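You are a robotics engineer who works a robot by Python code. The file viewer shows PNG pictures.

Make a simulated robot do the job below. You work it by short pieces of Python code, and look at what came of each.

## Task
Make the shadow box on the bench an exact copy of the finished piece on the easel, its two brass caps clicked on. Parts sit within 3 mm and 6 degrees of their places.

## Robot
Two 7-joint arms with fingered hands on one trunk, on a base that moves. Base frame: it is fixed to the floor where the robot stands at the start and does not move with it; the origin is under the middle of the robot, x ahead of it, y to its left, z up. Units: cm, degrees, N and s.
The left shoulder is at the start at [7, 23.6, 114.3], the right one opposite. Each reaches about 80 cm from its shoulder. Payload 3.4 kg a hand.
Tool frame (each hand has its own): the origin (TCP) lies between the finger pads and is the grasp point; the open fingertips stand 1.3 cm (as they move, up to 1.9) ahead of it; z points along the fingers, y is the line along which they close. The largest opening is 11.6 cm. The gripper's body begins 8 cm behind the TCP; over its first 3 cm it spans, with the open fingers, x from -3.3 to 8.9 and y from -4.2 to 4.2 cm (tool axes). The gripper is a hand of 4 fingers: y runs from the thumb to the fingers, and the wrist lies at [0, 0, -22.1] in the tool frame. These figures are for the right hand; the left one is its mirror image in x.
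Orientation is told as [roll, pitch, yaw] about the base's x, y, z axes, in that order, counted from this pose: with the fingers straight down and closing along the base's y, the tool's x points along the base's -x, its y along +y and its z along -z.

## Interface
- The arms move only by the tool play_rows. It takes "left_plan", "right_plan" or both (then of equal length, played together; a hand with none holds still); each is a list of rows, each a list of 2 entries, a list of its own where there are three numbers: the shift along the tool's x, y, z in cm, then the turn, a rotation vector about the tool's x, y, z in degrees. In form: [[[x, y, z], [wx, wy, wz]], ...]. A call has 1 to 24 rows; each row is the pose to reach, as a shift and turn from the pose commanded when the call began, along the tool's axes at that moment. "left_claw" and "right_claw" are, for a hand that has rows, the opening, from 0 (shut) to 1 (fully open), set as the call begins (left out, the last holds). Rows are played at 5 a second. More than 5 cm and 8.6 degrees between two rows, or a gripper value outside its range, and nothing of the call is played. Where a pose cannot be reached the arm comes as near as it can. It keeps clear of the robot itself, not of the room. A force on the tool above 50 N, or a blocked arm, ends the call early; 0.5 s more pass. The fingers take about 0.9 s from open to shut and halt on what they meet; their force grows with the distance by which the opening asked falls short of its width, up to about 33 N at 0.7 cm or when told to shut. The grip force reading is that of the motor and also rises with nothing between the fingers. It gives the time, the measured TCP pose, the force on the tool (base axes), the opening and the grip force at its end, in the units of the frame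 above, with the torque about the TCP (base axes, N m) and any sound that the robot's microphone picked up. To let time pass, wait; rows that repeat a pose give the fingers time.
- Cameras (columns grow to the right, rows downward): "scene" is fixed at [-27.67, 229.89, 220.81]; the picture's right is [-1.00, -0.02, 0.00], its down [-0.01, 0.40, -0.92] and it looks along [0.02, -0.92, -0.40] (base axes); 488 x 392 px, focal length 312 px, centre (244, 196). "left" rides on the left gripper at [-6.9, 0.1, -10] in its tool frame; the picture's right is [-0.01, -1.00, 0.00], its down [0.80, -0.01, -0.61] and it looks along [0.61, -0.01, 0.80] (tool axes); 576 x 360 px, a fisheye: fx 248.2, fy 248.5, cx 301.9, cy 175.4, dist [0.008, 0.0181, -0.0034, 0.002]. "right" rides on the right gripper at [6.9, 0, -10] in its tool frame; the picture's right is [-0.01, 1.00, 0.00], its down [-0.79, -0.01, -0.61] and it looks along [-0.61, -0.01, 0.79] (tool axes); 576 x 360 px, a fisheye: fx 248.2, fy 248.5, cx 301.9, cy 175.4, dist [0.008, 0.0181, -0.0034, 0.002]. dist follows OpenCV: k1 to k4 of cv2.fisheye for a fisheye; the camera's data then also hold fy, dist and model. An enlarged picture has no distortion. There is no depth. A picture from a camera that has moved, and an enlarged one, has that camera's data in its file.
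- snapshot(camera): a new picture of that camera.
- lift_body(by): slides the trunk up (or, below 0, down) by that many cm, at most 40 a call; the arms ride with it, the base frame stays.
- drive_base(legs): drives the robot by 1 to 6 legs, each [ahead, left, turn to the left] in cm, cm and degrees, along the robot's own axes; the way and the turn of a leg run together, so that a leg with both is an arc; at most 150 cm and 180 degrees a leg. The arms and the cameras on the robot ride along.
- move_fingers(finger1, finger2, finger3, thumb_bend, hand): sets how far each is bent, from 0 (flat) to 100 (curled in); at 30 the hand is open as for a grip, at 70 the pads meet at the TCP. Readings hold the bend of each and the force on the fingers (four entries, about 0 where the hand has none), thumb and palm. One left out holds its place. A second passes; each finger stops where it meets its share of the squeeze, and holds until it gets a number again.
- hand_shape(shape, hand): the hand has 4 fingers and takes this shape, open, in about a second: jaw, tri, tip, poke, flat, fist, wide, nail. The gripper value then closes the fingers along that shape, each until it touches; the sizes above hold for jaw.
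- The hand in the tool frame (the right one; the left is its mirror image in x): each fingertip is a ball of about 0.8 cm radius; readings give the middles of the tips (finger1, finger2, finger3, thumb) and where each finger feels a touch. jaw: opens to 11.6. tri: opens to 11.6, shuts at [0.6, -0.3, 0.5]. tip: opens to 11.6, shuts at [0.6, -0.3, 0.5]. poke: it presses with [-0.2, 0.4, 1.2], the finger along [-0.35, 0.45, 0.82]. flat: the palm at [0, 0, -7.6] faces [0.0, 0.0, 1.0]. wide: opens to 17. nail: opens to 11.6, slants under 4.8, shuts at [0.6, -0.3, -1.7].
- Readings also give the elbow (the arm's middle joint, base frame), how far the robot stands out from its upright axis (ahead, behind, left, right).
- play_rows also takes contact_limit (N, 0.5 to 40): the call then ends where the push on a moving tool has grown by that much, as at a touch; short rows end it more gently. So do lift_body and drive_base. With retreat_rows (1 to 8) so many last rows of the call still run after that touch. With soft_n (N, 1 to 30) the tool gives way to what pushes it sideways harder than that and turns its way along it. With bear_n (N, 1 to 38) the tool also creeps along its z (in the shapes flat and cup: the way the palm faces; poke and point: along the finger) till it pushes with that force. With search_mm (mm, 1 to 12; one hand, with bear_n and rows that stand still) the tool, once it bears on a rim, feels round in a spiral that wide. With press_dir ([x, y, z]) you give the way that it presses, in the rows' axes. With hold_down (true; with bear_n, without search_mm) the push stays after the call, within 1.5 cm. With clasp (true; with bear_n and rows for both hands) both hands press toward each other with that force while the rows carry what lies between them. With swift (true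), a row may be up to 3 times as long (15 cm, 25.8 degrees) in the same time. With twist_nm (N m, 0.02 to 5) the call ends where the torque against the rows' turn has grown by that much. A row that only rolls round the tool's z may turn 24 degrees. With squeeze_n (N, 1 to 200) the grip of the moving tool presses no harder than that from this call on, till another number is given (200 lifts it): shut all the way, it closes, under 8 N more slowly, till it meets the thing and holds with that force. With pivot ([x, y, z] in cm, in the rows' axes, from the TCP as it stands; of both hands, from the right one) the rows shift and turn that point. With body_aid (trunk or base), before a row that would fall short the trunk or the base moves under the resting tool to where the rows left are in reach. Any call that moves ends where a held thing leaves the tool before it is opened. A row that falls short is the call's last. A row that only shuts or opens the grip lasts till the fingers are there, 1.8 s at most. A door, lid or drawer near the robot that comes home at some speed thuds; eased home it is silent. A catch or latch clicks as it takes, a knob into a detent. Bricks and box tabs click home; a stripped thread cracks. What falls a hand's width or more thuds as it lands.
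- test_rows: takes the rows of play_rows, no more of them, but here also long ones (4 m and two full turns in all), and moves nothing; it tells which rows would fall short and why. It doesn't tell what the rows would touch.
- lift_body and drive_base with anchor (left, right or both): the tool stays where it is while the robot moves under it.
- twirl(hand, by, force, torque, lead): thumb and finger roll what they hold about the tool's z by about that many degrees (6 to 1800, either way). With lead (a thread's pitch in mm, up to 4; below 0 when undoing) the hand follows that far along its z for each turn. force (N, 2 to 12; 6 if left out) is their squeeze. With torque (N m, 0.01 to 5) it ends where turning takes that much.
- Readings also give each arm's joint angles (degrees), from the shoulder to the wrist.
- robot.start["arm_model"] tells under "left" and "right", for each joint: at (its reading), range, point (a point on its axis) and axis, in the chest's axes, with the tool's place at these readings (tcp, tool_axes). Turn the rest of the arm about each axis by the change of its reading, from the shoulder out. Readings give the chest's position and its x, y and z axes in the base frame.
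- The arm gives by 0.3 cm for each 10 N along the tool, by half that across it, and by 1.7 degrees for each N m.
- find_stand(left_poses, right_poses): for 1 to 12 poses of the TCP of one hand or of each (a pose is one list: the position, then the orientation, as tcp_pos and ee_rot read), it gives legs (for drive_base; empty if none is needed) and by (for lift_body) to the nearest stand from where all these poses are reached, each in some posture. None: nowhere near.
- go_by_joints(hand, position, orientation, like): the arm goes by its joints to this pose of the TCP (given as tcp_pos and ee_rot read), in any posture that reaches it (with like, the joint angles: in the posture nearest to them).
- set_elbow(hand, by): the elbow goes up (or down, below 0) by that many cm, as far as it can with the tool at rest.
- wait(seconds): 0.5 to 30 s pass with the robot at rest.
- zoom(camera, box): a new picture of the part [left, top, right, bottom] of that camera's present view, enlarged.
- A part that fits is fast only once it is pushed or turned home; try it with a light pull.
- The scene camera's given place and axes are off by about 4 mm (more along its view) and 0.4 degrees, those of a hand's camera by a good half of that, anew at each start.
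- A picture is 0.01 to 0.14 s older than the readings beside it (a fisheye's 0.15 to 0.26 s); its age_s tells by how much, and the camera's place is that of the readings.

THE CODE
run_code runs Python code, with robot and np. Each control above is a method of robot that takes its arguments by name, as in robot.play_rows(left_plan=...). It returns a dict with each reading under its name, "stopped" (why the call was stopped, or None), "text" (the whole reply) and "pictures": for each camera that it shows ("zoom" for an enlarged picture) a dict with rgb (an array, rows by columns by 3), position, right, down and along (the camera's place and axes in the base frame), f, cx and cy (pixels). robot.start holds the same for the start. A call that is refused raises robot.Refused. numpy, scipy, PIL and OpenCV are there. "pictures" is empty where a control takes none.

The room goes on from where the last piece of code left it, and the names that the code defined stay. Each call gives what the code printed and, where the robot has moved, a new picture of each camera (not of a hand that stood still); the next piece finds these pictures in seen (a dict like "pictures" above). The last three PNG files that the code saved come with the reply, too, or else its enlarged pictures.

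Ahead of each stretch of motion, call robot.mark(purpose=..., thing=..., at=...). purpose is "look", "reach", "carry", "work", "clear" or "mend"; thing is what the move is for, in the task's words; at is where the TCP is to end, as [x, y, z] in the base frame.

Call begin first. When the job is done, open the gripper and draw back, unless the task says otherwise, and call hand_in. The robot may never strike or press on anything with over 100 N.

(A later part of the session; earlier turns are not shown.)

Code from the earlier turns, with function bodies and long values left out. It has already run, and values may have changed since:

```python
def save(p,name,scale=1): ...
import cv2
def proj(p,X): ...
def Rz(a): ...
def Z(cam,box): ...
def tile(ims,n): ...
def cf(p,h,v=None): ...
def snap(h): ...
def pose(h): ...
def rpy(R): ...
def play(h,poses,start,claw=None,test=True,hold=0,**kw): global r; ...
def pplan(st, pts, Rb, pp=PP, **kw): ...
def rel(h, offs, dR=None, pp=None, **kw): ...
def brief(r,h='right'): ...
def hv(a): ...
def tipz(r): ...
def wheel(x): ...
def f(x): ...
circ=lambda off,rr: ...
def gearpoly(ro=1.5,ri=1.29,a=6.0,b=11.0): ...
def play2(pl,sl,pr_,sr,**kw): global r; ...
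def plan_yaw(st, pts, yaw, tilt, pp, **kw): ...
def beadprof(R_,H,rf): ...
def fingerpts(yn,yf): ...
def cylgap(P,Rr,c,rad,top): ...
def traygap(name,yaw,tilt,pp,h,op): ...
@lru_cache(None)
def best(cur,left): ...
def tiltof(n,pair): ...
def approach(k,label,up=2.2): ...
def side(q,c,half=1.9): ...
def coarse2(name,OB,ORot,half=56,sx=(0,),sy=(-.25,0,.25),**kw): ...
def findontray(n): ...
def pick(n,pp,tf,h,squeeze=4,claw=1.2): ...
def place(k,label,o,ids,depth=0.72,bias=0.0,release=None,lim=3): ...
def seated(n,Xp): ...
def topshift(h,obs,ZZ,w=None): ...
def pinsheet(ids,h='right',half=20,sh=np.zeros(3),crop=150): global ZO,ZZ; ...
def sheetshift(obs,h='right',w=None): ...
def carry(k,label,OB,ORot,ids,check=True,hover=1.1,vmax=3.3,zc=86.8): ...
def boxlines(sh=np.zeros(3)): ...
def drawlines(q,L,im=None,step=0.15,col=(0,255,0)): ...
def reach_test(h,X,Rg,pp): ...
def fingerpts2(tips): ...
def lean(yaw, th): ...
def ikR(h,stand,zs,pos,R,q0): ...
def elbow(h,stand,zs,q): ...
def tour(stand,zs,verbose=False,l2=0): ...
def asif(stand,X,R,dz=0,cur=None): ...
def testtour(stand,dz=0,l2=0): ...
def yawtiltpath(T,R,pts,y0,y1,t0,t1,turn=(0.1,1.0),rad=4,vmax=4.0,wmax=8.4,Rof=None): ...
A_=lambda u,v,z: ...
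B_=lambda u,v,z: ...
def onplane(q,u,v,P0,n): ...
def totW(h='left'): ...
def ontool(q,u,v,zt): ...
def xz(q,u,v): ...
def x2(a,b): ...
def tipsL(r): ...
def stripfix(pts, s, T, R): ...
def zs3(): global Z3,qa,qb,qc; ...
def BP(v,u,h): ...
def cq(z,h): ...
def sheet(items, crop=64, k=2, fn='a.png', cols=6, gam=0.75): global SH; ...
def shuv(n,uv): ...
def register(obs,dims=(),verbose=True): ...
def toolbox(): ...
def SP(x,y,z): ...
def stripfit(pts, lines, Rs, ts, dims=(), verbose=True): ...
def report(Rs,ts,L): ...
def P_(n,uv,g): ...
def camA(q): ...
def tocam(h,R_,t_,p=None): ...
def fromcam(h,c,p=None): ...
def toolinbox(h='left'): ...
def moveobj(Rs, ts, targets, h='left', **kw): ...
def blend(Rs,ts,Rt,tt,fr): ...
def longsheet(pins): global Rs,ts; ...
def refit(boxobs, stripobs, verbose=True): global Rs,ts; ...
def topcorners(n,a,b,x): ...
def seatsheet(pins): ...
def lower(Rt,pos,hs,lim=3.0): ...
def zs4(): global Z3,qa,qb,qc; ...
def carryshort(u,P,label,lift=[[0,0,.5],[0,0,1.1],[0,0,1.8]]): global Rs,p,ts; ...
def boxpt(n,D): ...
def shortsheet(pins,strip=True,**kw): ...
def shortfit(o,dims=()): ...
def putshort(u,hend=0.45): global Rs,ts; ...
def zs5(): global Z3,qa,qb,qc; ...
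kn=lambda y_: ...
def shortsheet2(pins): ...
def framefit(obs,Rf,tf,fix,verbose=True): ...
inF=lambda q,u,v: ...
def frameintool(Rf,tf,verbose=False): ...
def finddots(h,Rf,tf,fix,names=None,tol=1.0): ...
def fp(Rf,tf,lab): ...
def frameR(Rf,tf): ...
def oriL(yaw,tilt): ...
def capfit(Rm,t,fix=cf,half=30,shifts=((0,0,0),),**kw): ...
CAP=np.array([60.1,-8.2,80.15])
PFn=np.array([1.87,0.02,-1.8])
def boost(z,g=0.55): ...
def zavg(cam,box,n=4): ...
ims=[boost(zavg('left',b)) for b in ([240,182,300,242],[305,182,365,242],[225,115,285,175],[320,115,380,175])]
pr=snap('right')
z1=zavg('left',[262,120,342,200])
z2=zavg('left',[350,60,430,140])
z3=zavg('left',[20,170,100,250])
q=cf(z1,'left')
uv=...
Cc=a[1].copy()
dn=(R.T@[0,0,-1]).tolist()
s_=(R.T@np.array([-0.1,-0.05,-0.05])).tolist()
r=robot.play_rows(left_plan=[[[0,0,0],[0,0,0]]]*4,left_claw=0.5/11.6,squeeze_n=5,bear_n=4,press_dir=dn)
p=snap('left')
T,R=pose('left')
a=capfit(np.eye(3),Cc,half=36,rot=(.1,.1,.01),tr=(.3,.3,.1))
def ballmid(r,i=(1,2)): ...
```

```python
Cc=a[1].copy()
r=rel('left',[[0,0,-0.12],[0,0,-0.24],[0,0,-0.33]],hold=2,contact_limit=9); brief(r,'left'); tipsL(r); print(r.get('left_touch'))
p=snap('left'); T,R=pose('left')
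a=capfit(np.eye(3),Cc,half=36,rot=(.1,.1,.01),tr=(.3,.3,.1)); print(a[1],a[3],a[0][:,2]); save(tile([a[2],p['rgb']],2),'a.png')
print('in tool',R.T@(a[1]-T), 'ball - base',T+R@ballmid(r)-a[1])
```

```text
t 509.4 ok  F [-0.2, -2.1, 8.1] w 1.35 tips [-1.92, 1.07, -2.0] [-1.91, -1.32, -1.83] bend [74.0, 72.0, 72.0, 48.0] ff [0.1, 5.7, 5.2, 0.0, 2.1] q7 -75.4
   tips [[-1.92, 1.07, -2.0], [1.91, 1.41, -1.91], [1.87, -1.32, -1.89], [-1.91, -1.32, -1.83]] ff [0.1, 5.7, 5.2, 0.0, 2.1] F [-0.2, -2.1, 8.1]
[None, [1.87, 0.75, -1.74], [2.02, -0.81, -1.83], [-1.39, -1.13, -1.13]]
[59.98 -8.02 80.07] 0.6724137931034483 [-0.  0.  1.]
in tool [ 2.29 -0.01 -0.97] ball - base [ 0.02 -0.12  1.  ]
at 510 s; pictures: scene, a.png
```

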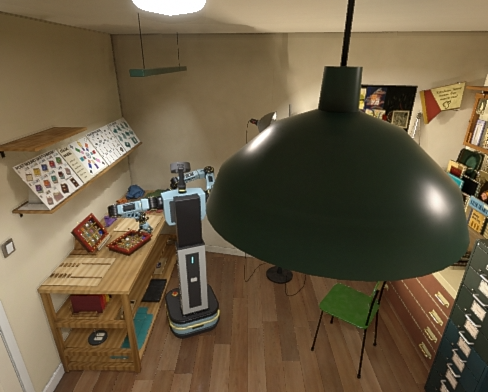

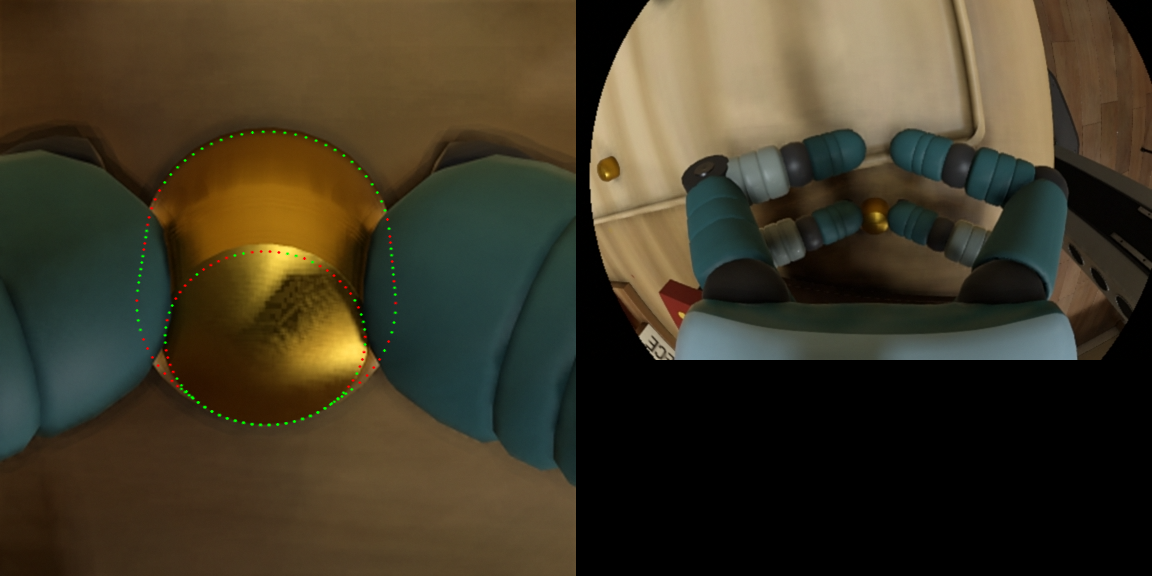

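```python
CAPt=R.T@(a[1]-T); CAPR=R.T@a[0]
def hop(steps,pp,**kw):
    T,R=pose('left'); P0=T+R@pp; ps=[]
    for o,yw in steps:
        Rn=Rz(yw)@R; ps.append((P0+np.array(o)-Rn@pp,Rn))
    return play('left',ps,(T,R),**kw)
r=hop([((0,-0.1,0.9),-4),((0,-0.9,1.65),-12),((0,-2.0,1.65),-20),((0,-2.75,1.6),-27),((0,-2.87,1.45),-30),((0,-2.87,1.15),-30),((0,-2.87,0.95),-30),((0,-2.87,0.85),-30)],CAPt,hold=1); brief(r,'left'); tipsL(r); print(r.get('left_touch'))
p=snap('left'); T,R=pose('left')
a=capfit(R@CAPR,T+R@CAPt,half=36,shifts=((0,0,0),(0,0,0.25)),rot=(.2,.2,.01),tr=(.3,.3,.2)); print(a[1],a[3],a[0][:,2]); save(tile([a[2],p['rgb']],2),'a.png')
print('in tool',R.T@(a[1]-T), 'ball - base',T+R@ballmid(r)-a[1])
```

```text
t 514.8 ok  F [-0.2, 3.4, 10.3] w 0.49 tips [-1.93, 1.04, -1.72] [-1.92, -1.0, -1.71] bend [74.0, 74.0, 75.0, 50.0] ff [0.1, 0.0, 9.7, 0.0, 0.0] q7 -116.6
   tips [[-1.93, 1.04, -1.72], [1.91, 1.07, -1.77], [1.86, -0.97, -1.99], [-1.92, -1.0, -1.71]] ff [0.1, 0.0, 9.7, 0.0, 0.0] F [-0.2, 3.4, 10.3]
[None, None, [1.86, -0.59, -1.03], None]
[ 60.03 -10.58  80.89] 0.5977011494252874 [-0.   -0.01  1.  ]
in tool [ 2.45 -0.27 -0.97] ball - base [ 0.02 -0.42  1.03]
at 515 s; pictures: scene, left, a.png
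```

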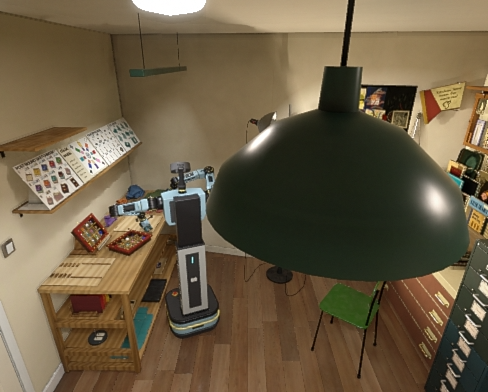

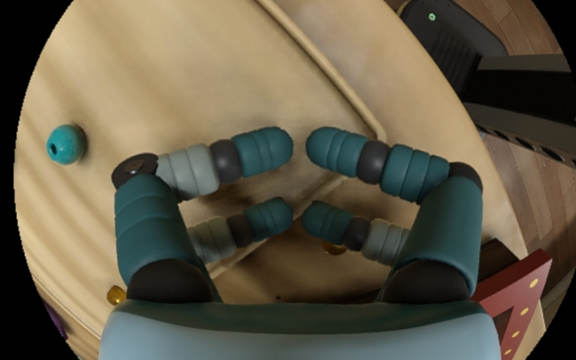

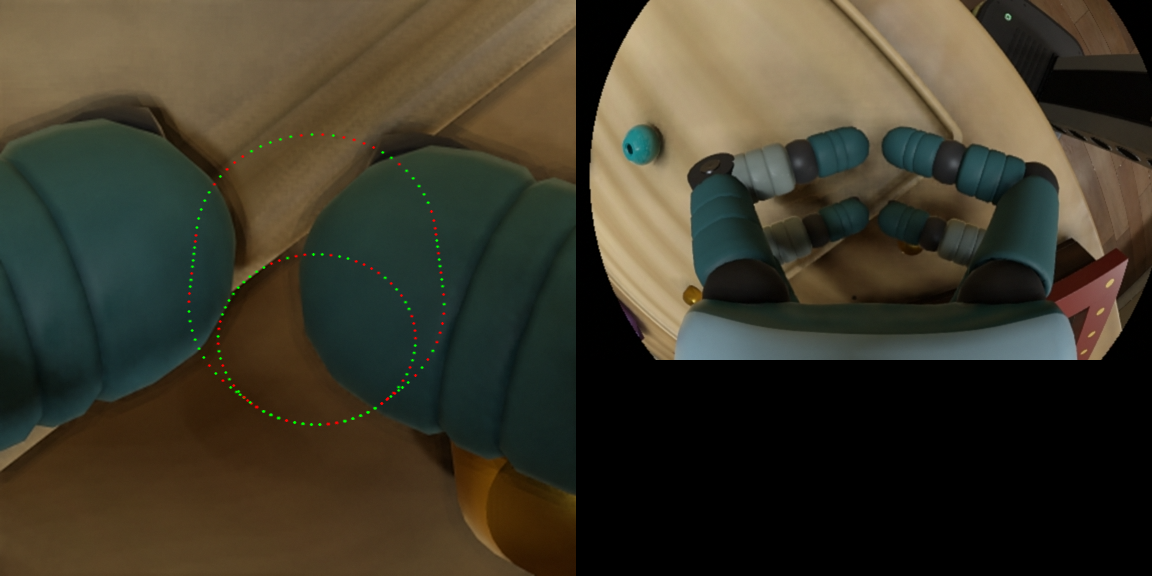

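```python
RG=oriL(-120,0); PFj=np.array([1.89,0,0.47])
robot.mark(purpose='mend',thing='first brass cap',at=[float(x) for x in CAP+[0,0,0.95]-RG@PFj])
st=pose('left'); P0=st[0]+st[1]@PFn; print(P0)
ps=pplan(st,[P0+[0,0,2.2],np.array([60.0,-8.1,85.3])],RG,pp=PFn,turn=(0.2,1.0),rad=1.2,vmax=2.0); print(len(ps))
r=play('left',ps,st); brief(r,'left')
r=robot.move_fingers(hand='left',finger1=5,thumb_bend=5,finger2=60,finger3=60); brief(r,'left'); tipsL(r)
p=snap('left'); T,R=pose('left')
a=capfit(np.eye(3),Cc,half=40,shifts=((0,0,0),(0.4,0,0),(-0.4,0,0),(0,0.4,0),(0,-0.4,0)),rot=(.01,.01,.01),tr=(.5,.5,.1)); print(a[1],a[3],a[0][:,2]); save(tile([a[2],p['rgb']],2),'a.png')
print('in tool',R.T@(a[1]-T), 'ball - base',T+R@ballmid(r)-a[1])
```

```text
[ 60.01 -11.01  81.85]
5
t 516.3 ok  F [0.2, 0.1, 0.0] w 0.47 tips [-1.93, 1.04, -1.72] [-1.92, -1.0, -1.71] bend [74.0, 74.0, 73.0, 50.0] ff [0.0, 0.0, 0.0, 0.0, 0.0] q7 -90.5
t 517.6 ok  F [0.1, 0.4, 0.4] w 2.91 tips [-1.97, 1.72, -1.21] [-1.88, -2.73, -0.81] bend [68.0, 74.0, 74.0, 48.0] ff [0.1, 0.0, 0.0, 0.0, 0.0] q7 -90.6
   tips [[-1.97, 1.72, -1.21], [1.92, 0.76, -1.48], [1.89, -0.81, -1.35], [-1.88, -2.73, -0.81]] ff [0.1, 0.0, 0.0, 0.0, 0.0] F [0.1, 0.4, 0.4]
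[60.04 -8.1  80.22] 0.7816091954022989 [-0. -0.  1.]
in tool [ 1.93 -0.01  3.17] ball - base [-0.02  0.03  4.59]
at 518 s; pictures: scene, left, a.png
```

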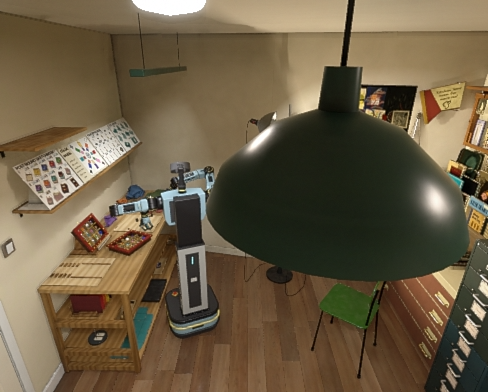

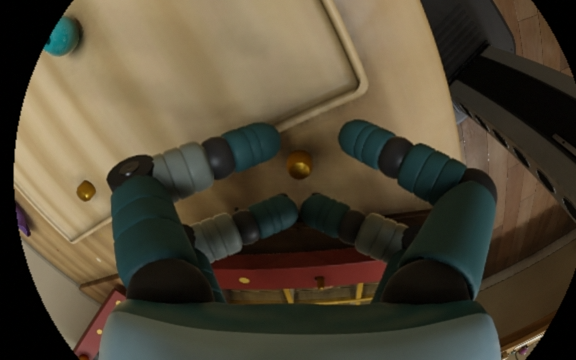

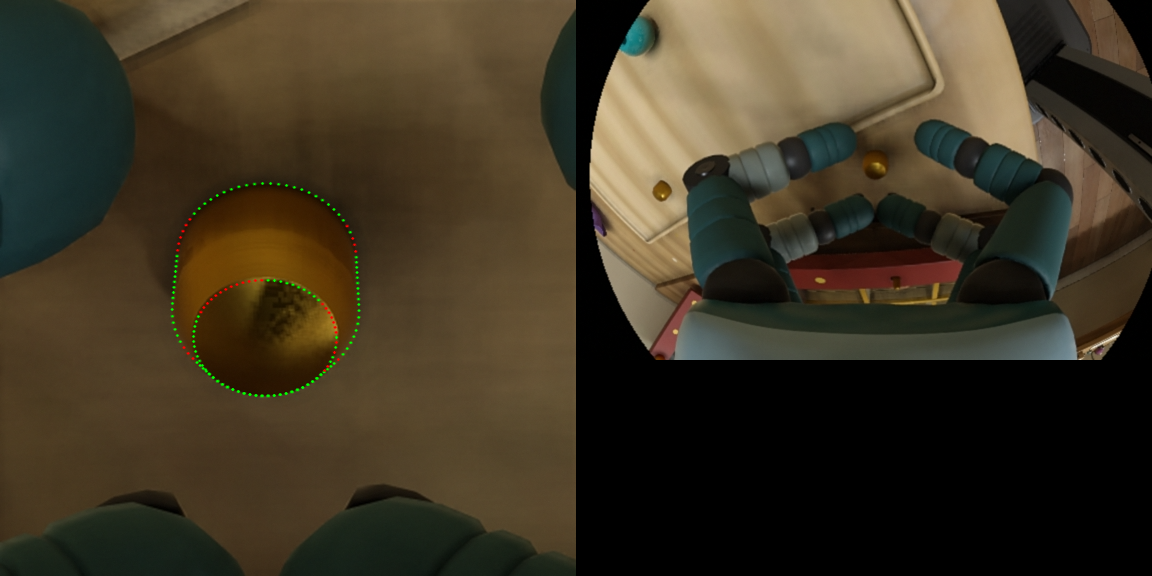

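```python
print(r['text'])
s=robot.snapshot(camera='left'); print(s['text']); save(s['pictures']['left'],'a.png')
print(robot.test_rows(left_plan=[[[0,0,0],[0,0,0]]])['text'])
```

```text
t: 517.6
left_tcp_pos: [59.02, -9.58, 83.25]
left_ee_rot: [0.2, -0.7, -120.2]
left_wrist_force: [0.1, 0.4, 0.4]
left_mean force: [0.19, 0.03, -0.27]
left_torque: [-0.03, 0.04, -0.01]
left_width: 2.91
left_finger_force: 0.1
left_shape: fingers
left_bend: [68.0, 74.0, 74.0, 48.0]
left_finger forces: [0.1, 0.0, 0.0, 0.0, 0.0, 0.1]
left_fingertips: [[-1.97, 1.72, -1.21], [1.92, 0.76, -1.48], [1.89, -0.81, -1.35], [-1.88, -2.73, -0.81]]
left_joint angles: [58.6, 77.0, -85.6, 126.1, -112.0, 72.7, -90.6]
left_elbow: [70.73, 17.23, 115.34]
right_tcp_pos: [40.2, -18.32, 106.96]
right_ee_rot: [0.1, -25.0, -21.3]
right_wrist_force: [1.0, -0.1, 0.1]
right_mean force: [-0.28, 0.06, 0.07]
right_torque: [0.0, 0.0, 0.02]
right_width: 11.58
right_finger_force: 0.1
right_shape: jaw
right_bend: [30.0, 30.0, 30.0, 29.0]
right_finger forces: [0.0, 0.0, 0.0, 0.0, 0.0, 0.0]
right_fingertips: [[1.81, 6.62, 0.6], [-1.96, 6.58, 0.5], [-1.95, -6.62, 0.45], [1.93, -6.62, 0.48]]
right_joint angles: [114.3, 17.8, -94.5, 120.4, -90.2, 67.4, 149.9]
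right_elbow: [4.23, -28.84, 130.41]
trunk travel left (down, up): [-70.4, 23.6]
robot x, y, heading: [19.1, 11.79, -67.5]
stands out: [43.2, 26.3, 56.3, 34.9]
chest position: [19.61, 11.54, 119.65]
chest axes: [[0.3839, -0.9234, -0.0022], [0.9234, 0.3839, -0.0012], [0.0019, -0.0015, 1.0]]
taken
every row is in reach
left fingertips at the last pose, as now bent (base frame): [[59.5, -12.2, 84.5], [60.6, -8.4, 84.7], [59.2, -7.6, 84.6], [55.6, -10.0, 84.0]]
at 518 s; pictures: scene, a.png
```

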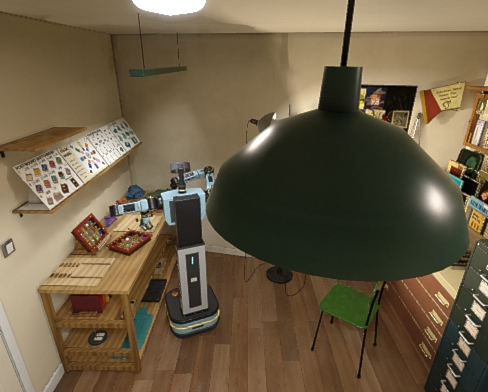

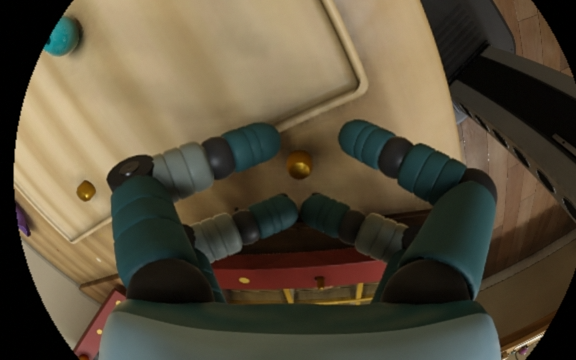

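```python
r=robot.hand_shape(shape='jaw',hand='left'); brief(r,'left'); tipsL(r)
r=robot.move_fingers(hand='left',finger1=5,thumb_bend=5,finger2=60,finger3=60); brief(r,'left'); tipsL(r)
```

```text
t 518.5 ok  F [-0.1, -0.2, 0.6] w 11.49 tips [-1.87, 6.38, 0.52] [-1.89, -6.52, 0.52] bend [31.0, 33.0, 32.0, 30.0] ff [0.0, 0.0, 0.0, 0.0, 0.0] q7 -90.6
   tips [[-1.87, 6.38, 0.52], [1.9, 6.19, 0.62], [1.88, -6.36, 0.5], [-1.89, -6.52, 0.52]] ff [0.0, 0.0, 0.0, 0.0, 0.0] F [-0.1, -0.2, 0.6]
t 519.9 ok  F [0.2, 0.8, 0.3] w 14.88 tips [-1.96, 7.78, -0.25] [-1.82, -8.57, -0.55] bend [17.0, 39.0, 38.0, 12.0] ff [0.0, 0.1, 0.1, 0.1, 0.0] q7 -90.6
   tips [[-1.96, 7.78, -0.25], [1.88, 5.31, 0.74], [1.91, -5.39, 0.76], [-1.82, -8.57, -0.55]] ff [0.0, 0.1, 0.1, 0.1, 0.0] F [0.2, 0.8, 0.3]
at 520 s; pictures: scene, left
```

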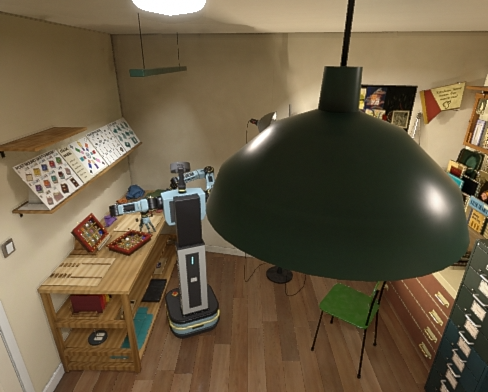

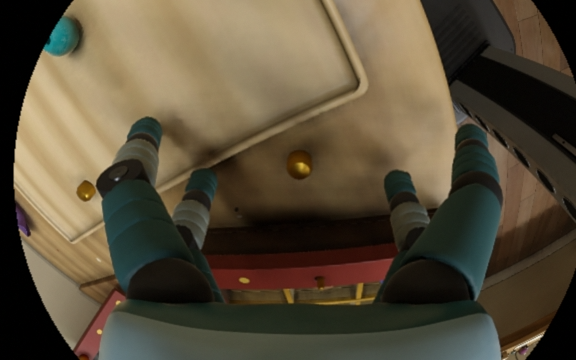

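```python
r=robot.play_rows(left_plan=[[[0,0,0.1],[0,0,0]],[[0,0,0.2],[0,0,0]],[[0,0,0.3],[0,0,0]]],squeeze_n=12); brief(r,'left'); tipsL(r)
```

```text
t 521.1 ok  F [-0.7, -0.3, -0.1] w 16.16 tips [-1.87, 8.88, -0.76] [-1.85, -8.78, -0.81] bend [5.0, 51.0, 52.0, 0.0] ff [0.0, 0.1, 0.0, 0.1, 0.0] q7 -90.6
   tips [[-1.87, 8.88, -0.76], [1.91, 3.35, 0.91], [1.87, -3.43, 0.86], [-1.85, -8.78, -0.81]] ff [0.0, 0.1, 0.0, 0.1, 0.0] F [-0.7, -0.3, -0.1]
at 521 s; pictures: scene, left
```

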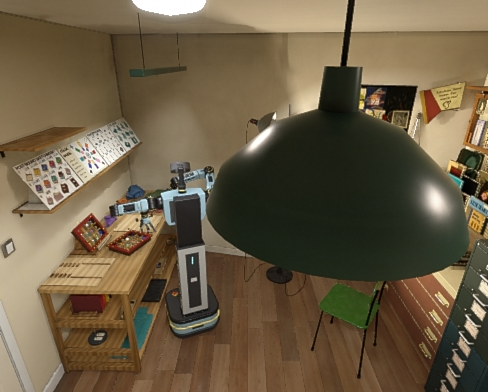

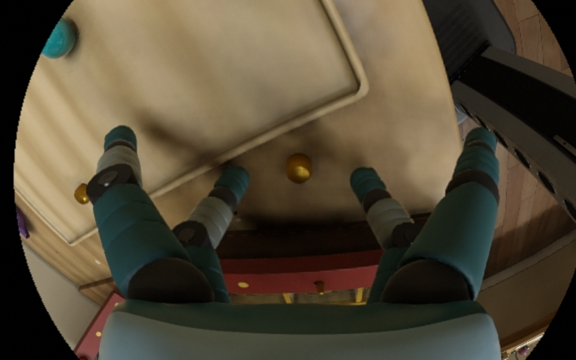

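```python
Cc=np.array([60.04,-8.1,80.2]); T,R=pose('left'); d=Cc+[0,0,1.5]-(T+R@np.array([1.89,0,0.6])); print(d)
r=rel('left',[d*s for s in (0.1,0.3,0.55,0.8,1.0)],hold=1,contact_limit=3); brief(r,'left'); tipsL(r)
p=snap('left'); T,R=pose('left')
a=capfit(np.eye(3),Cc,half=36,rot=(.01,.01,.01),tr=(.5,.5,.1)); print(a[1],a[3],a[0][:,2]); save(tile([a[2],p['rgb']],2),'a.png')
print('in tool',R.T@(a[1]-T), 'ball - base',T+R@ballmid(r)-a[1], rpy(R))
```

```text
[ 0.05 -0.01 -0.65]
t 522.6 ok  F [-0.4, 0.4, -0.4] w 16.16 tips [-1.87, 8.88, -0.76] [-1.85, -8.78, -0.81] bend [5.0, 59.0, 60.0, 0.0] ff [0.0, 0.0, 0.0, 0.1, 0.0] q7 -90.8
   tips [[-1.87, 8.88, -0.76], [1.9, 2.32, 0.45], [1.91, -2.3, 0.45], [-1.85, -8.78, -0.81]] ff [0.0, 0.0, 0.0, 0.1, 0.0] F [-0.4, 0.4, -0.4]
[59.89 -8.25 80.07] 0.7183908045977011 [-0. -0.  1.]
in tool [ 1.74 -0.13  2.11] ball - base [0.21 0.09 1.66] [   0.13   -0.63 -120.08]
at 523 s; pictures: scene, left, a.png
```

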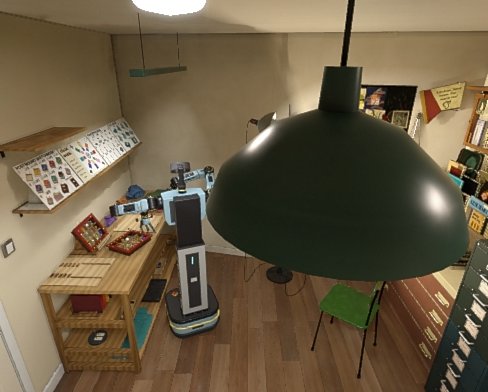

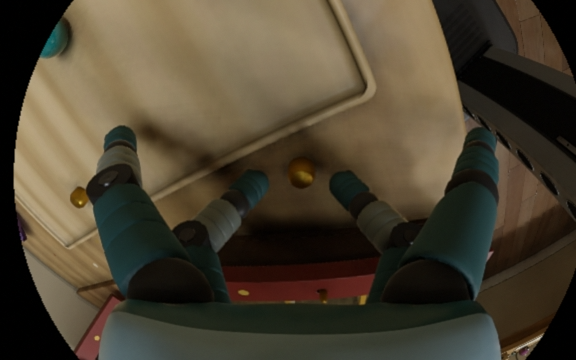

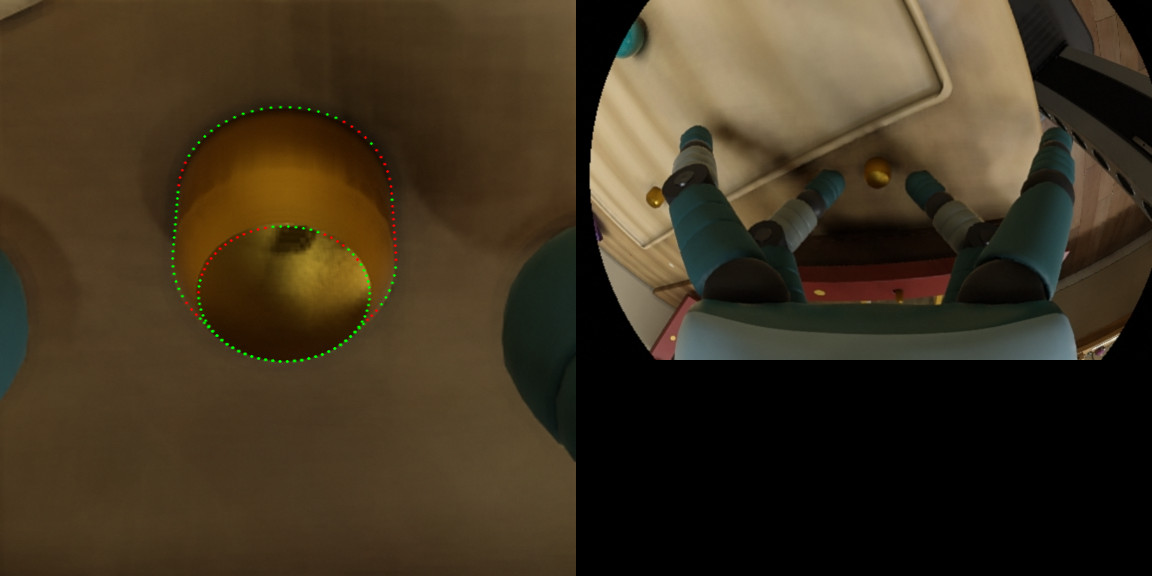

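```python
r=rel('left',[[-0.17,-0.05,-0.3],[-0.17,-0.05,-0.5],[-0.17,-0.05,-0.65],[-0.17,-0.05,-0.8],[-0.17,-0.05,-0.95]],contact_limit=3); brief(r,'left'); tipsL(r); print(r.get('left_touch'))
p=snap('left'); T,R=pose('left')
a=capfit(np.eye(3),Cc,half=36,rot=(.01,.01,.01),tr=(.5,.5,.1)); print(a[1],a[3],a[0][:,2]); save(tile([a[2],p['rgb']],2),'a.png')
print('in tool',R.T@(a[1]-T), 'ball - base',T+R@ballmid(r)-a[1], rpy(R))
```

```text
t 524.4 STOP stopped in row 5 (left hand): the force on the tool changed by as much as was asked; the c F [-0.2, -0.7, -0.2] w 16.16 tips [-1.87, 8.88, -0.76] [-1.85, -8.78, -0.81] bend [5.0, 60.0, 60.0, 0.0] ff [0.0, 0.0, 0.0, 0.1, 0.0] q7 -90.1
   tips [[-1.87, 8.88, -0.76], [1.88, 2.24, 0.39], [1.91, -2.3, 0.45], [-1.85, -8.78, -0.81]] ff [0.0, 0.0, 0.0, 0.1, 0.0] F [-0.2, -0.7, -0.2]
None
[59.96 -8.11 80.21] 0.7413793103448276 [-0. -0.  1.]
in tool [1.95 0.08 1.28] ball - base [-0.12  0.02  0.86] [   0.17   -0.67 -120.05]
at 524 s; pictures: scene, left, a.png
```

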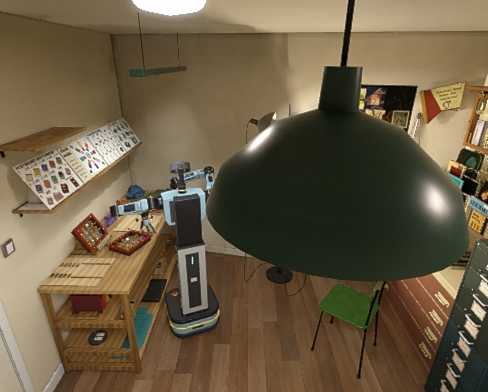

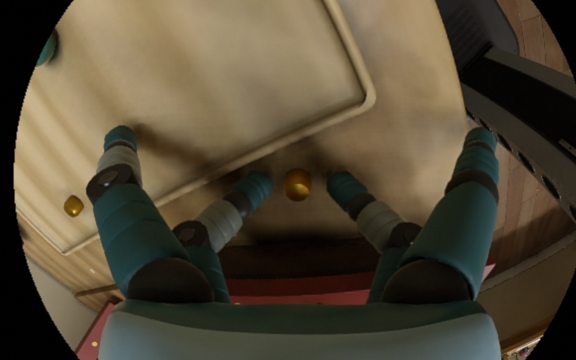

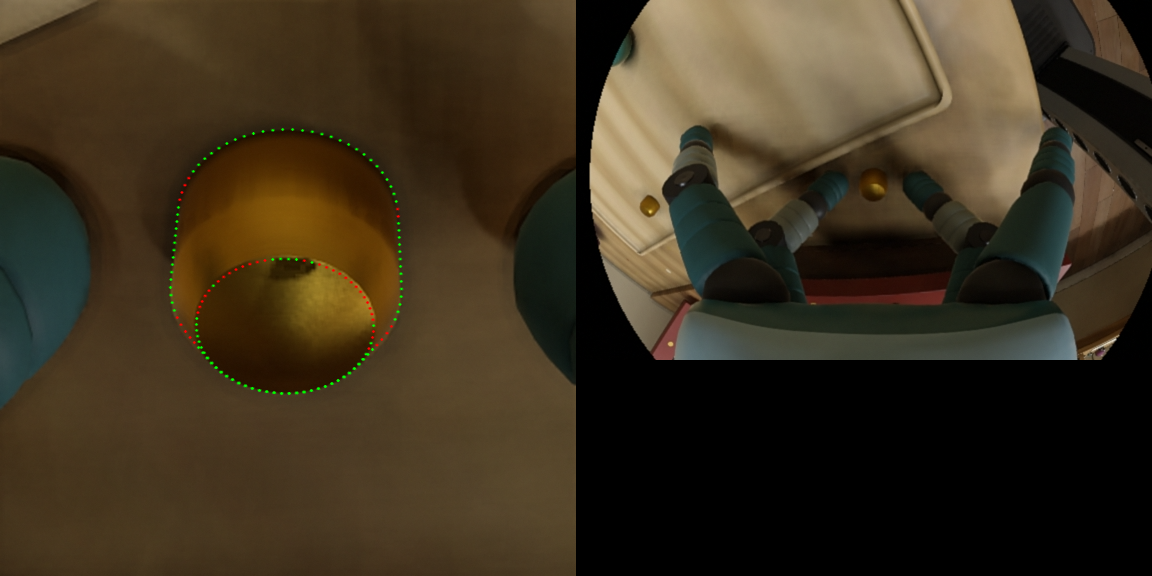

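```python
r=robot.move_fingers(hand='left',finger2=69,finger3=69); brief(r,'left'); tipsL(r); print(r.get('left_touch'))
r=rel('left',[[0.04,0,-0.08],[0.08,0,-0.16],[0.08,0,-0.22]],hold=1,contact_limit=7); brief(r,'left'); tipsL(r); print(r.get('left_touch'))
p=snap('left'); T,R=pose('left')
a=capfit(np.eye(3),a[1],half=36,rot=(.1,.1,.01),tr=(.3,.3,.1)); print(a[1],a[3],a[0][:,2]); save(tile([a[2],p['rgb']],2),'a.png')
print('in tool',R.T@(a[1]-T), 'ball - base',T+R@ballmid(r)-a[1], rpy(R))
```

```text
t 525.6 ok  F [-1.8, 0.7, 5.3] w 16.16 tips [-1.87, 8.88, -0.76] [-1.85, -8.78, -0.81] bend [5.0, 67.0, 60.0, 0.0] ff [0.0, 0.0, 5.7, 0.1, 0.0] q7 -90.3
   tips [[-1.87, 8.88, -0.76], [1.83, 1.26, 0.61], [1.91, -2.08, 0.7], [-1.85, -8.78, -0.81]] ff [0.0, 0.0, 5.7, 0.1, 0.0] F [-1.8, 0.7, 5.3]
[None, None, [2.1, -2.37, 1.57], None]
t 527.0 ok  F [-1.5, 0.4, 9.0] w 16.16 tips [-1.87, 8.88, -0.76] [-1.85, -8.78, -0.81] bend [5.0, 69.0, 60.0, 0.0] ff [0.0, 0.0, 9.4, 0.1, 0.0] q7 -90.7
   tips [[-1.87, 8.88, -0.76], [1.91, 0.97, 0.43], [1.9, -2.24, 0.72], [-1.85, -8.78, -0.81]] ff [0.0, 0.0, 9.4, 0.1, 0.0] F [-1.5, 0.4, 9.0]
[None, None, [2.12, -2.41, 1.5], None]
[59.97 -7.98 80.24] 0.4885057471264368 [ 0. -0.  1.]
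in tool [2.19 0.17 1.32] ball - base [-0.83  0.16  0.75] [  -0.23   -0.36 -120.02]
at 527 s; pictures: scene, a.png
```

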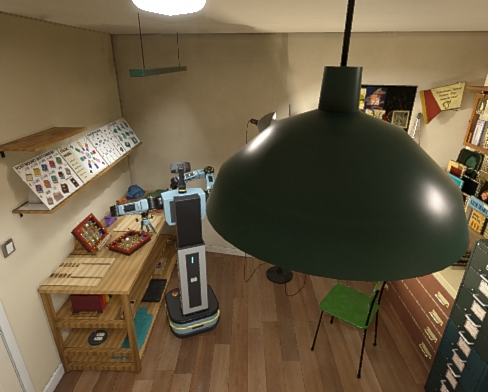

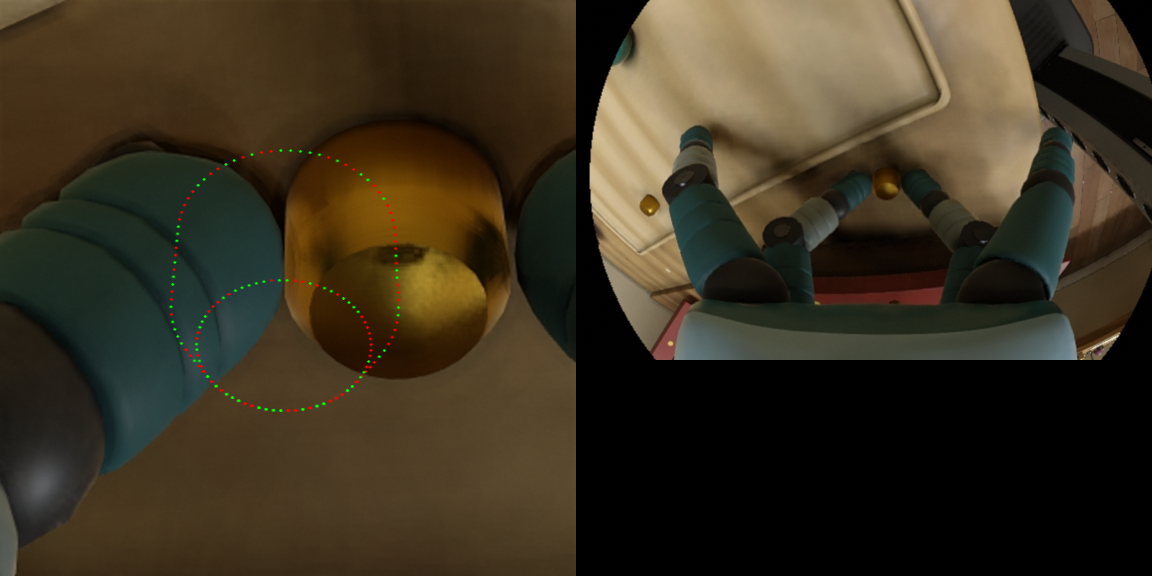

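```python
r=robot.move_fingers(hand='left',finger2=62,finger3=61); brief(r,'left'); tipsL(r)
T,R=pose('left'); s_=R@np.array([0,-0.58,0])
r=rel('left',[[0,0,0.35],s_*0.6+[0,0,0.5],s_+[0,0,0.5]]); brief(r,'left'); tipsL(r); print(r.get('left_touch'))
p=snap('left'); T,R=pose('left')
a=capfit(np.eye(3),np.array([59.3,-7.8,80.2]),half=36,rot=(.01,.01,.01),tr=(.4,.4,.1)); print(a[1],a[3],a[0][:,2]); save(tile([a[2],p['rgb']],2),'a.png')
print('in tool',R.T@(a[1]-T), 'ball - base',T+R@ballmid(r)-a[1], rpy(R))
```

```text
t 528.1 ok  F [-2.3, 1.4, 7.4] w 16.15 tips [-1.87, 8.88, -0.76] [-1.85, -8.78, -0.81] bend [5.0, 62.0, 60.0, 0.0] ff [0.1, 0.1, 7.5, 0.1, 0.0] q7 -90.6
   tips [[-1.87, 8.88, -0.76], [1.86, 1.91, 0.39], [1.95, -2.35, 0.62], [-1.85, -8.78, -0.81]] ff [0.1, 0.1, 7.5, 0.1, 0.0] F [-2.3, 1.4, 7.4]
t 529.1 ok  F [0.4, -0.3, 0.4] w 16.15 tips [-1.87, 8.88, -0.76] [-1.85, -8.78, -0.81] bend [5.0, 62.0, 60.0, 0.0] ff [0.0, 0.0, 0.0, 0.0, 0.0] q7 -89.3
   tips [[-1.87, 8.88, -0.76], [1.92, 2.0, 0.52], [1.89, -2.19, 0.61], [-1.85, -8.78, -0.81]] ff [0.0, 0.0, 0.0, 0.0, 0.0] F [0.4, -0.3, 0.4]
None
[59.08 -7.71 80.12] 0.7471264367816092 [-0. -0.  1.]
in tool [ 1.92 -0.29  1.53] ball - base [ 0.17 -0.1   0.97] [   0.22   -0.65 -120.11]
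at 529 s; pictures: scene, left, a.png
```

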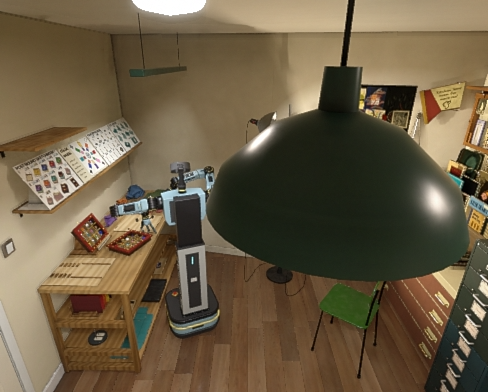

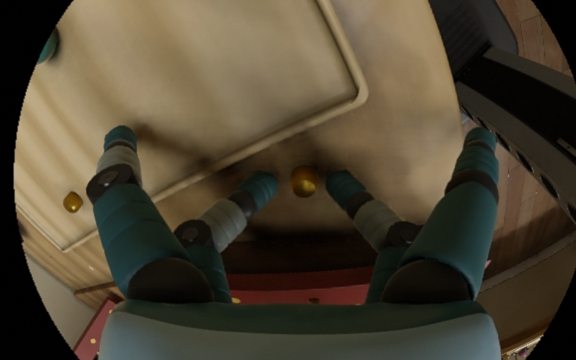

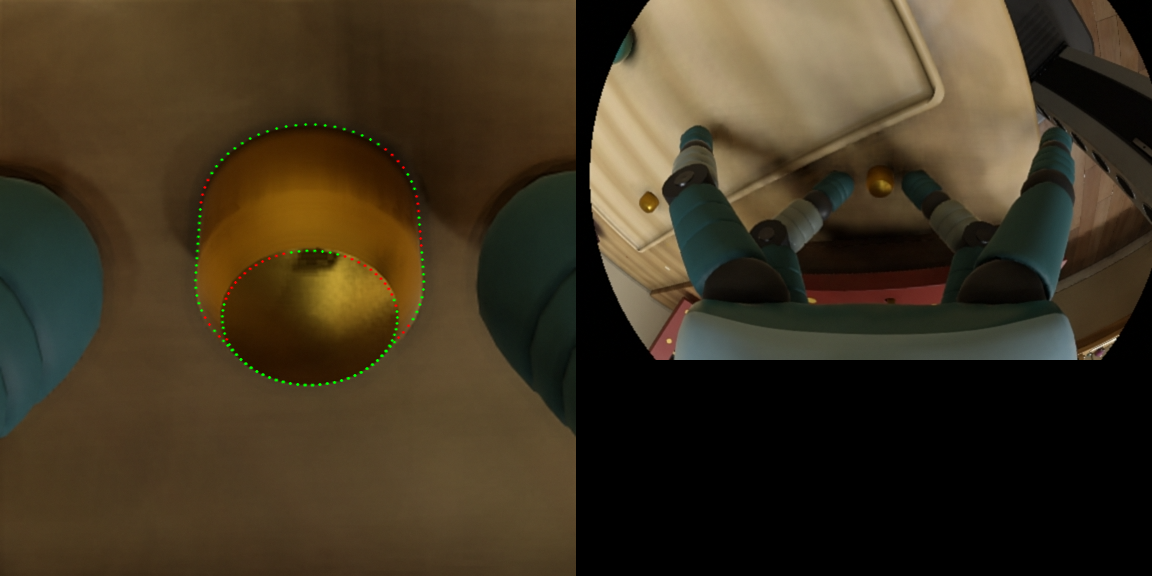

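```python
s_=R@np.array([0.0,-0.25,0])
r=rel('left',[s_+[0,0,0.12]])
r=robot.move_fingers(hand='left',finger2=69,finger3=69); brief(r,'left'); tipsL(r); print(r.get('left_touch'))
p=snap('left'); T,R=pose('left')
a=capfit(np.eye(3),a[1],half=36,rot=(.1,.1,.01),tr=(.3,.3,.1)); print(a[1],a[3],a[0][:,2]); save(tile([a[2],p['rgb']],2),'a.png')
print('in tool',R.T@(a[1]-T), 'ball - base',T+R@ballmid(r)-a[1], rpy(R))
```

```text
t 531.1 ok  F [0.7, 0.3, 1.7] w 16.15 tips [-1.87, 8.88, -0.76] [-1.85, -8.78, -0.81] bend [5.0, 66.0, 67.0, 0.0] ff [0.0, 3.2, 2.9, 0.0, 0.1] q7 -89.1
   tips [[-1.87, 8.88, -0.76], [1.89, 1.26, 0.65], [2.02, -1.27, 0.61], [-1.85, -8.78, -0.81]] ff [0.0, 3.2, 2.9, 0.0, 0.1] F [0.7, 0.3, 1.7]
[None, [2.02, 0.74, 0.87], [2.04, -0.68, 0.9], None]
[59.33 -7.6  79.92] 0.7413793103448276 [-0. -0.  1.]
in tool [ 2.14 -0.01  1.93] ball - base [-0.09 -0.15  1.3 ] [   0.14   -0.6  -120.12]
at 531 s; pictures: scene, a.png
```

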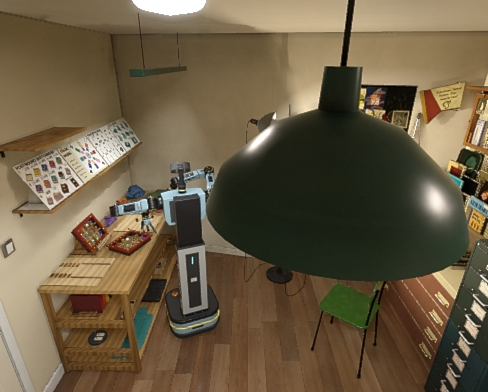

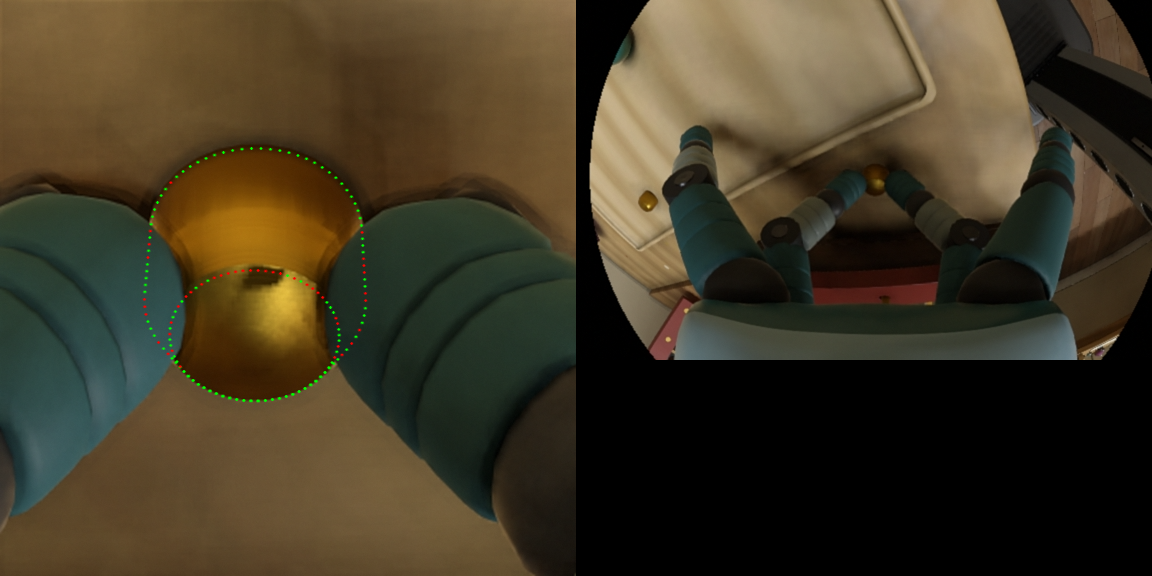

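```python
r=robot.play_rows(left_plan=[[[0,0,0],[0,0,0]]]*7,bear_n=12); brief(r,'left'); tipsL(r); print(r.get('left_touch'))
p=snap('left'); T,R=pose('left')
a=capfit(np.eye(3),np.array([59.3,-7.7,80.17]),half=36,rot=(.1,.1,.01),tr=(.3,.3,.01)); print(a[1],a[3],a[0][:,2]); save(tile([a[2],p['rgb']],2),'a.png')
print('in tool',R.T@(a[1]-T), 'ball - base',T+R@ballmid(r)-a[1], rpy(R))
```

```text
t 532.7 ok  F [0.5, -1.2, 11.6] w 16.15 tips [-1.87, 8.88, -0.76] [-1.85, -8.78, -0.81] bend [5.0, 66.0, 67.0, 0.0] ff [0.0, 7.6, 7.2, 0.0, 0.1] q7 -88.9
   tips [[-1.87, 8.88, -0.76], [1.89, 1.26, 0.65], [1.86, -1.18, 0.46], [-1.85, -8.78, -0.81]] ff [0.0, 7.6, 7.2, 0.0, 0.1] F [0.5, -1.2, 11.6]
[None, [1.96, 0.78, 0.83], [1.92, -0.67, 0.79], None]
[59.23 -7.69 80.17] 0.7183908045977011 [-0. -0.  1.]
in tool [2.   0.02 1.56] ball - base [-0.05 -0.1   1.  ] [   0.39   -0.43 -120.07]
at 533 s; pictures: scene, a.png
```

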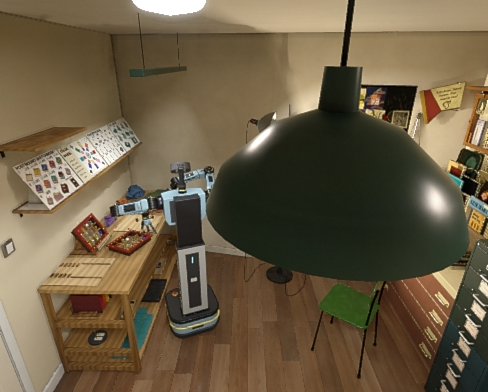

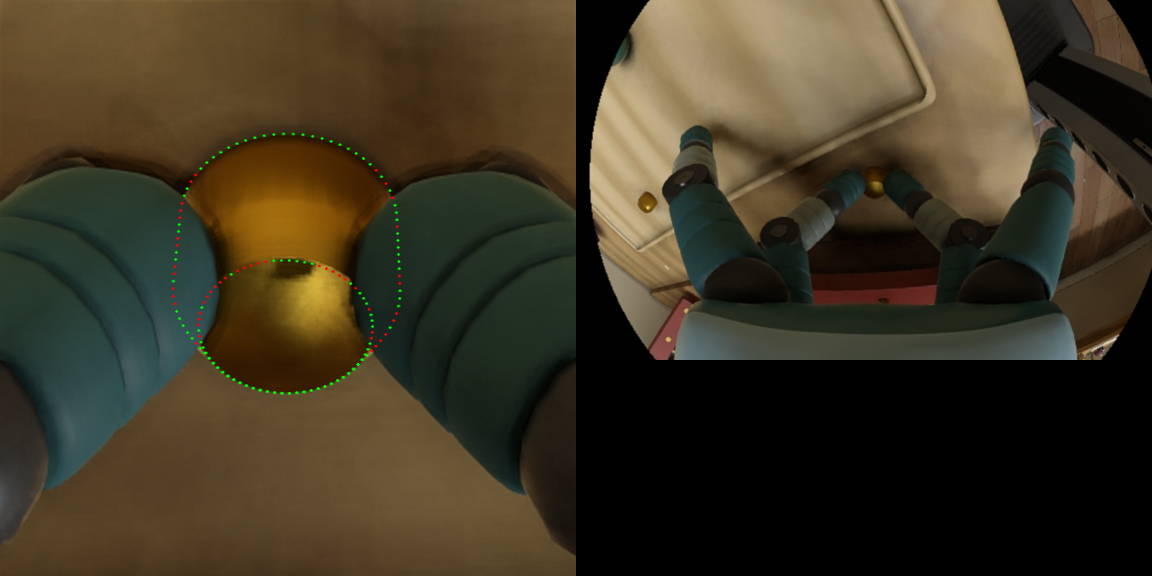

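```python
r=robot.move_fingers(hand='left',finger2=63.5,finger3=63.5); brief(r,'left'); tipsL(r); print(r.get('left_touch'),r['left_tcp_pos'])
p=snap('left'); T,R=pose('left')
a=capfit(np.eye(3),np.array([59.3,-7.7,80.17]),half=36,rot=(.1,.1,.01),tr=(.3,.3,.01)); print(a[1],a[3],a[0][:,2]); save(tile([a[2],p['rgb']],2),'a.png')
print('in tool',R.T@(a[1]-T), 'ball - base',T+R@ballmid(r)-a[1], rpy(R))
```

```text
t 534.1 ok  F [1.2, 0.9, 8.5] w 16.13 tips [-1.87, 8.88, -0.76] [-1.85, -8.78, -0.81] bend [5.0, 63.0, 63.0, 0.0] ff [0.0, 5.9, 2.9, 0.0, 0.0] q7 -89.0
   tips [[-1.87, 8.88, -0.76], [1.93, 1.84, 0.63], [1.91, -1.84, 0.69], [-1.85, -8.78, -0.81]] ff [0.0, 5.9, 2.9, 0.0, 0.0] F [1.2, 0.9, 8.5]
[None, [2.05, 1.98, 1.43], [1.93, -1.96, 1.54], None] [58.36, -9.25, 81.62]
[59.35 -7.66 80.16] 0.7586206896551724 [-0. -0.  1.]
in tool [1.96 0.03 1.32] ball - base [-0.05 -0.01  0.66] [   0.33   -0.22 -120.15]
at 534 s; pictures: scene, a.png
```

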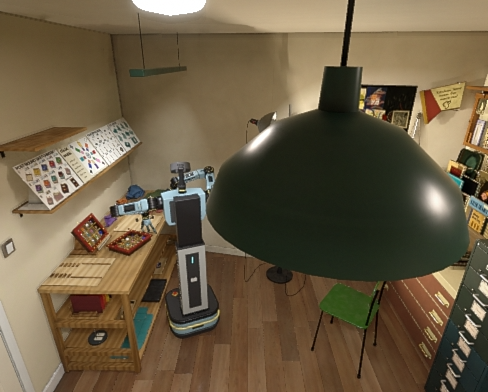

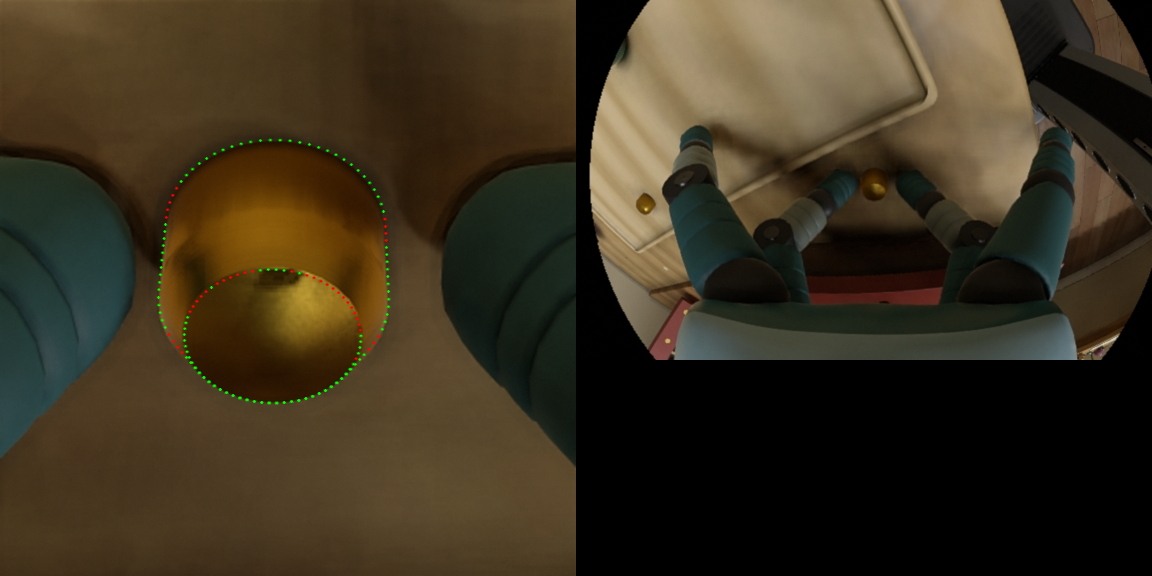

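```python
r=robot.play_rows(left_plan=[[[0,0,-0.08],[0,0,0]]],squeeze_n=32); tipsL(r)
r=robot.move_fingers(hand='left',finger2=69,finger3=69); brief(r,'left'); tipsL(r); print(r.get('left_touch'),r['left_tcp_pos'])
p=snap('left'); T,R=pose('left')
a=capfit(np.eye(3),np.array([59.3,-7.7,80.17]),half=36,rot=(.1,.1,.01),tr=(.3,.3,.01)); print(a[1],a[3],a[0][:,2]); save(tile([a[2],p['rgb']],2),'a.png')
print('in tool',R.T@(a[1]-T), 'ball - base',T+R@ballmid(r)-a[1], rpy(R))
```

```text
tips [[-1.87, 8.88, -0.76], [1.97, 1.49, 0.68], [1.95, -1.88, 0.48], [-1.85, -8.78, -0.81]] ff [0.1, 0.3, 0.0, 0.0, 0.0] F [0.5, -1.0, 0.4]
t 535.9 ok  F [-0.4, -0.4, 1.6] w 16.13 tips [-1.87, 8.88, -0.76] [-1.85, -8.78, -0.81] bend [5.0, 66.0, 67.0, 0.0] ff [0.1, 8.1, 9.9, 0.0, 0.1] q7 -88.9
   tips [[-1.87, 8.88, -0.76], [1.95, 1.32, 0.61], [1.88, -1.26, 0.61], [-1.85, -8.78, -0.81]] ff [0.1, 8.1, 9.9, 0.0, 0.1] F [-0.4, -0.4, 1.6]
[None, [2.08, 0.83, 0.55], [1.95, -0.64, 0.67], None] [58.34, -9.28, 81.54]
[59.48 -7.73 80.17] 0.6609195402298851 [-0. -0.  1.]
in tool [ 2.05 -0.    1.3 ] ball - base [-0.04 -0.13  0.69] [   0.38   -0.21 -120.15]
at 536 s; pictures: scene, a.png
```

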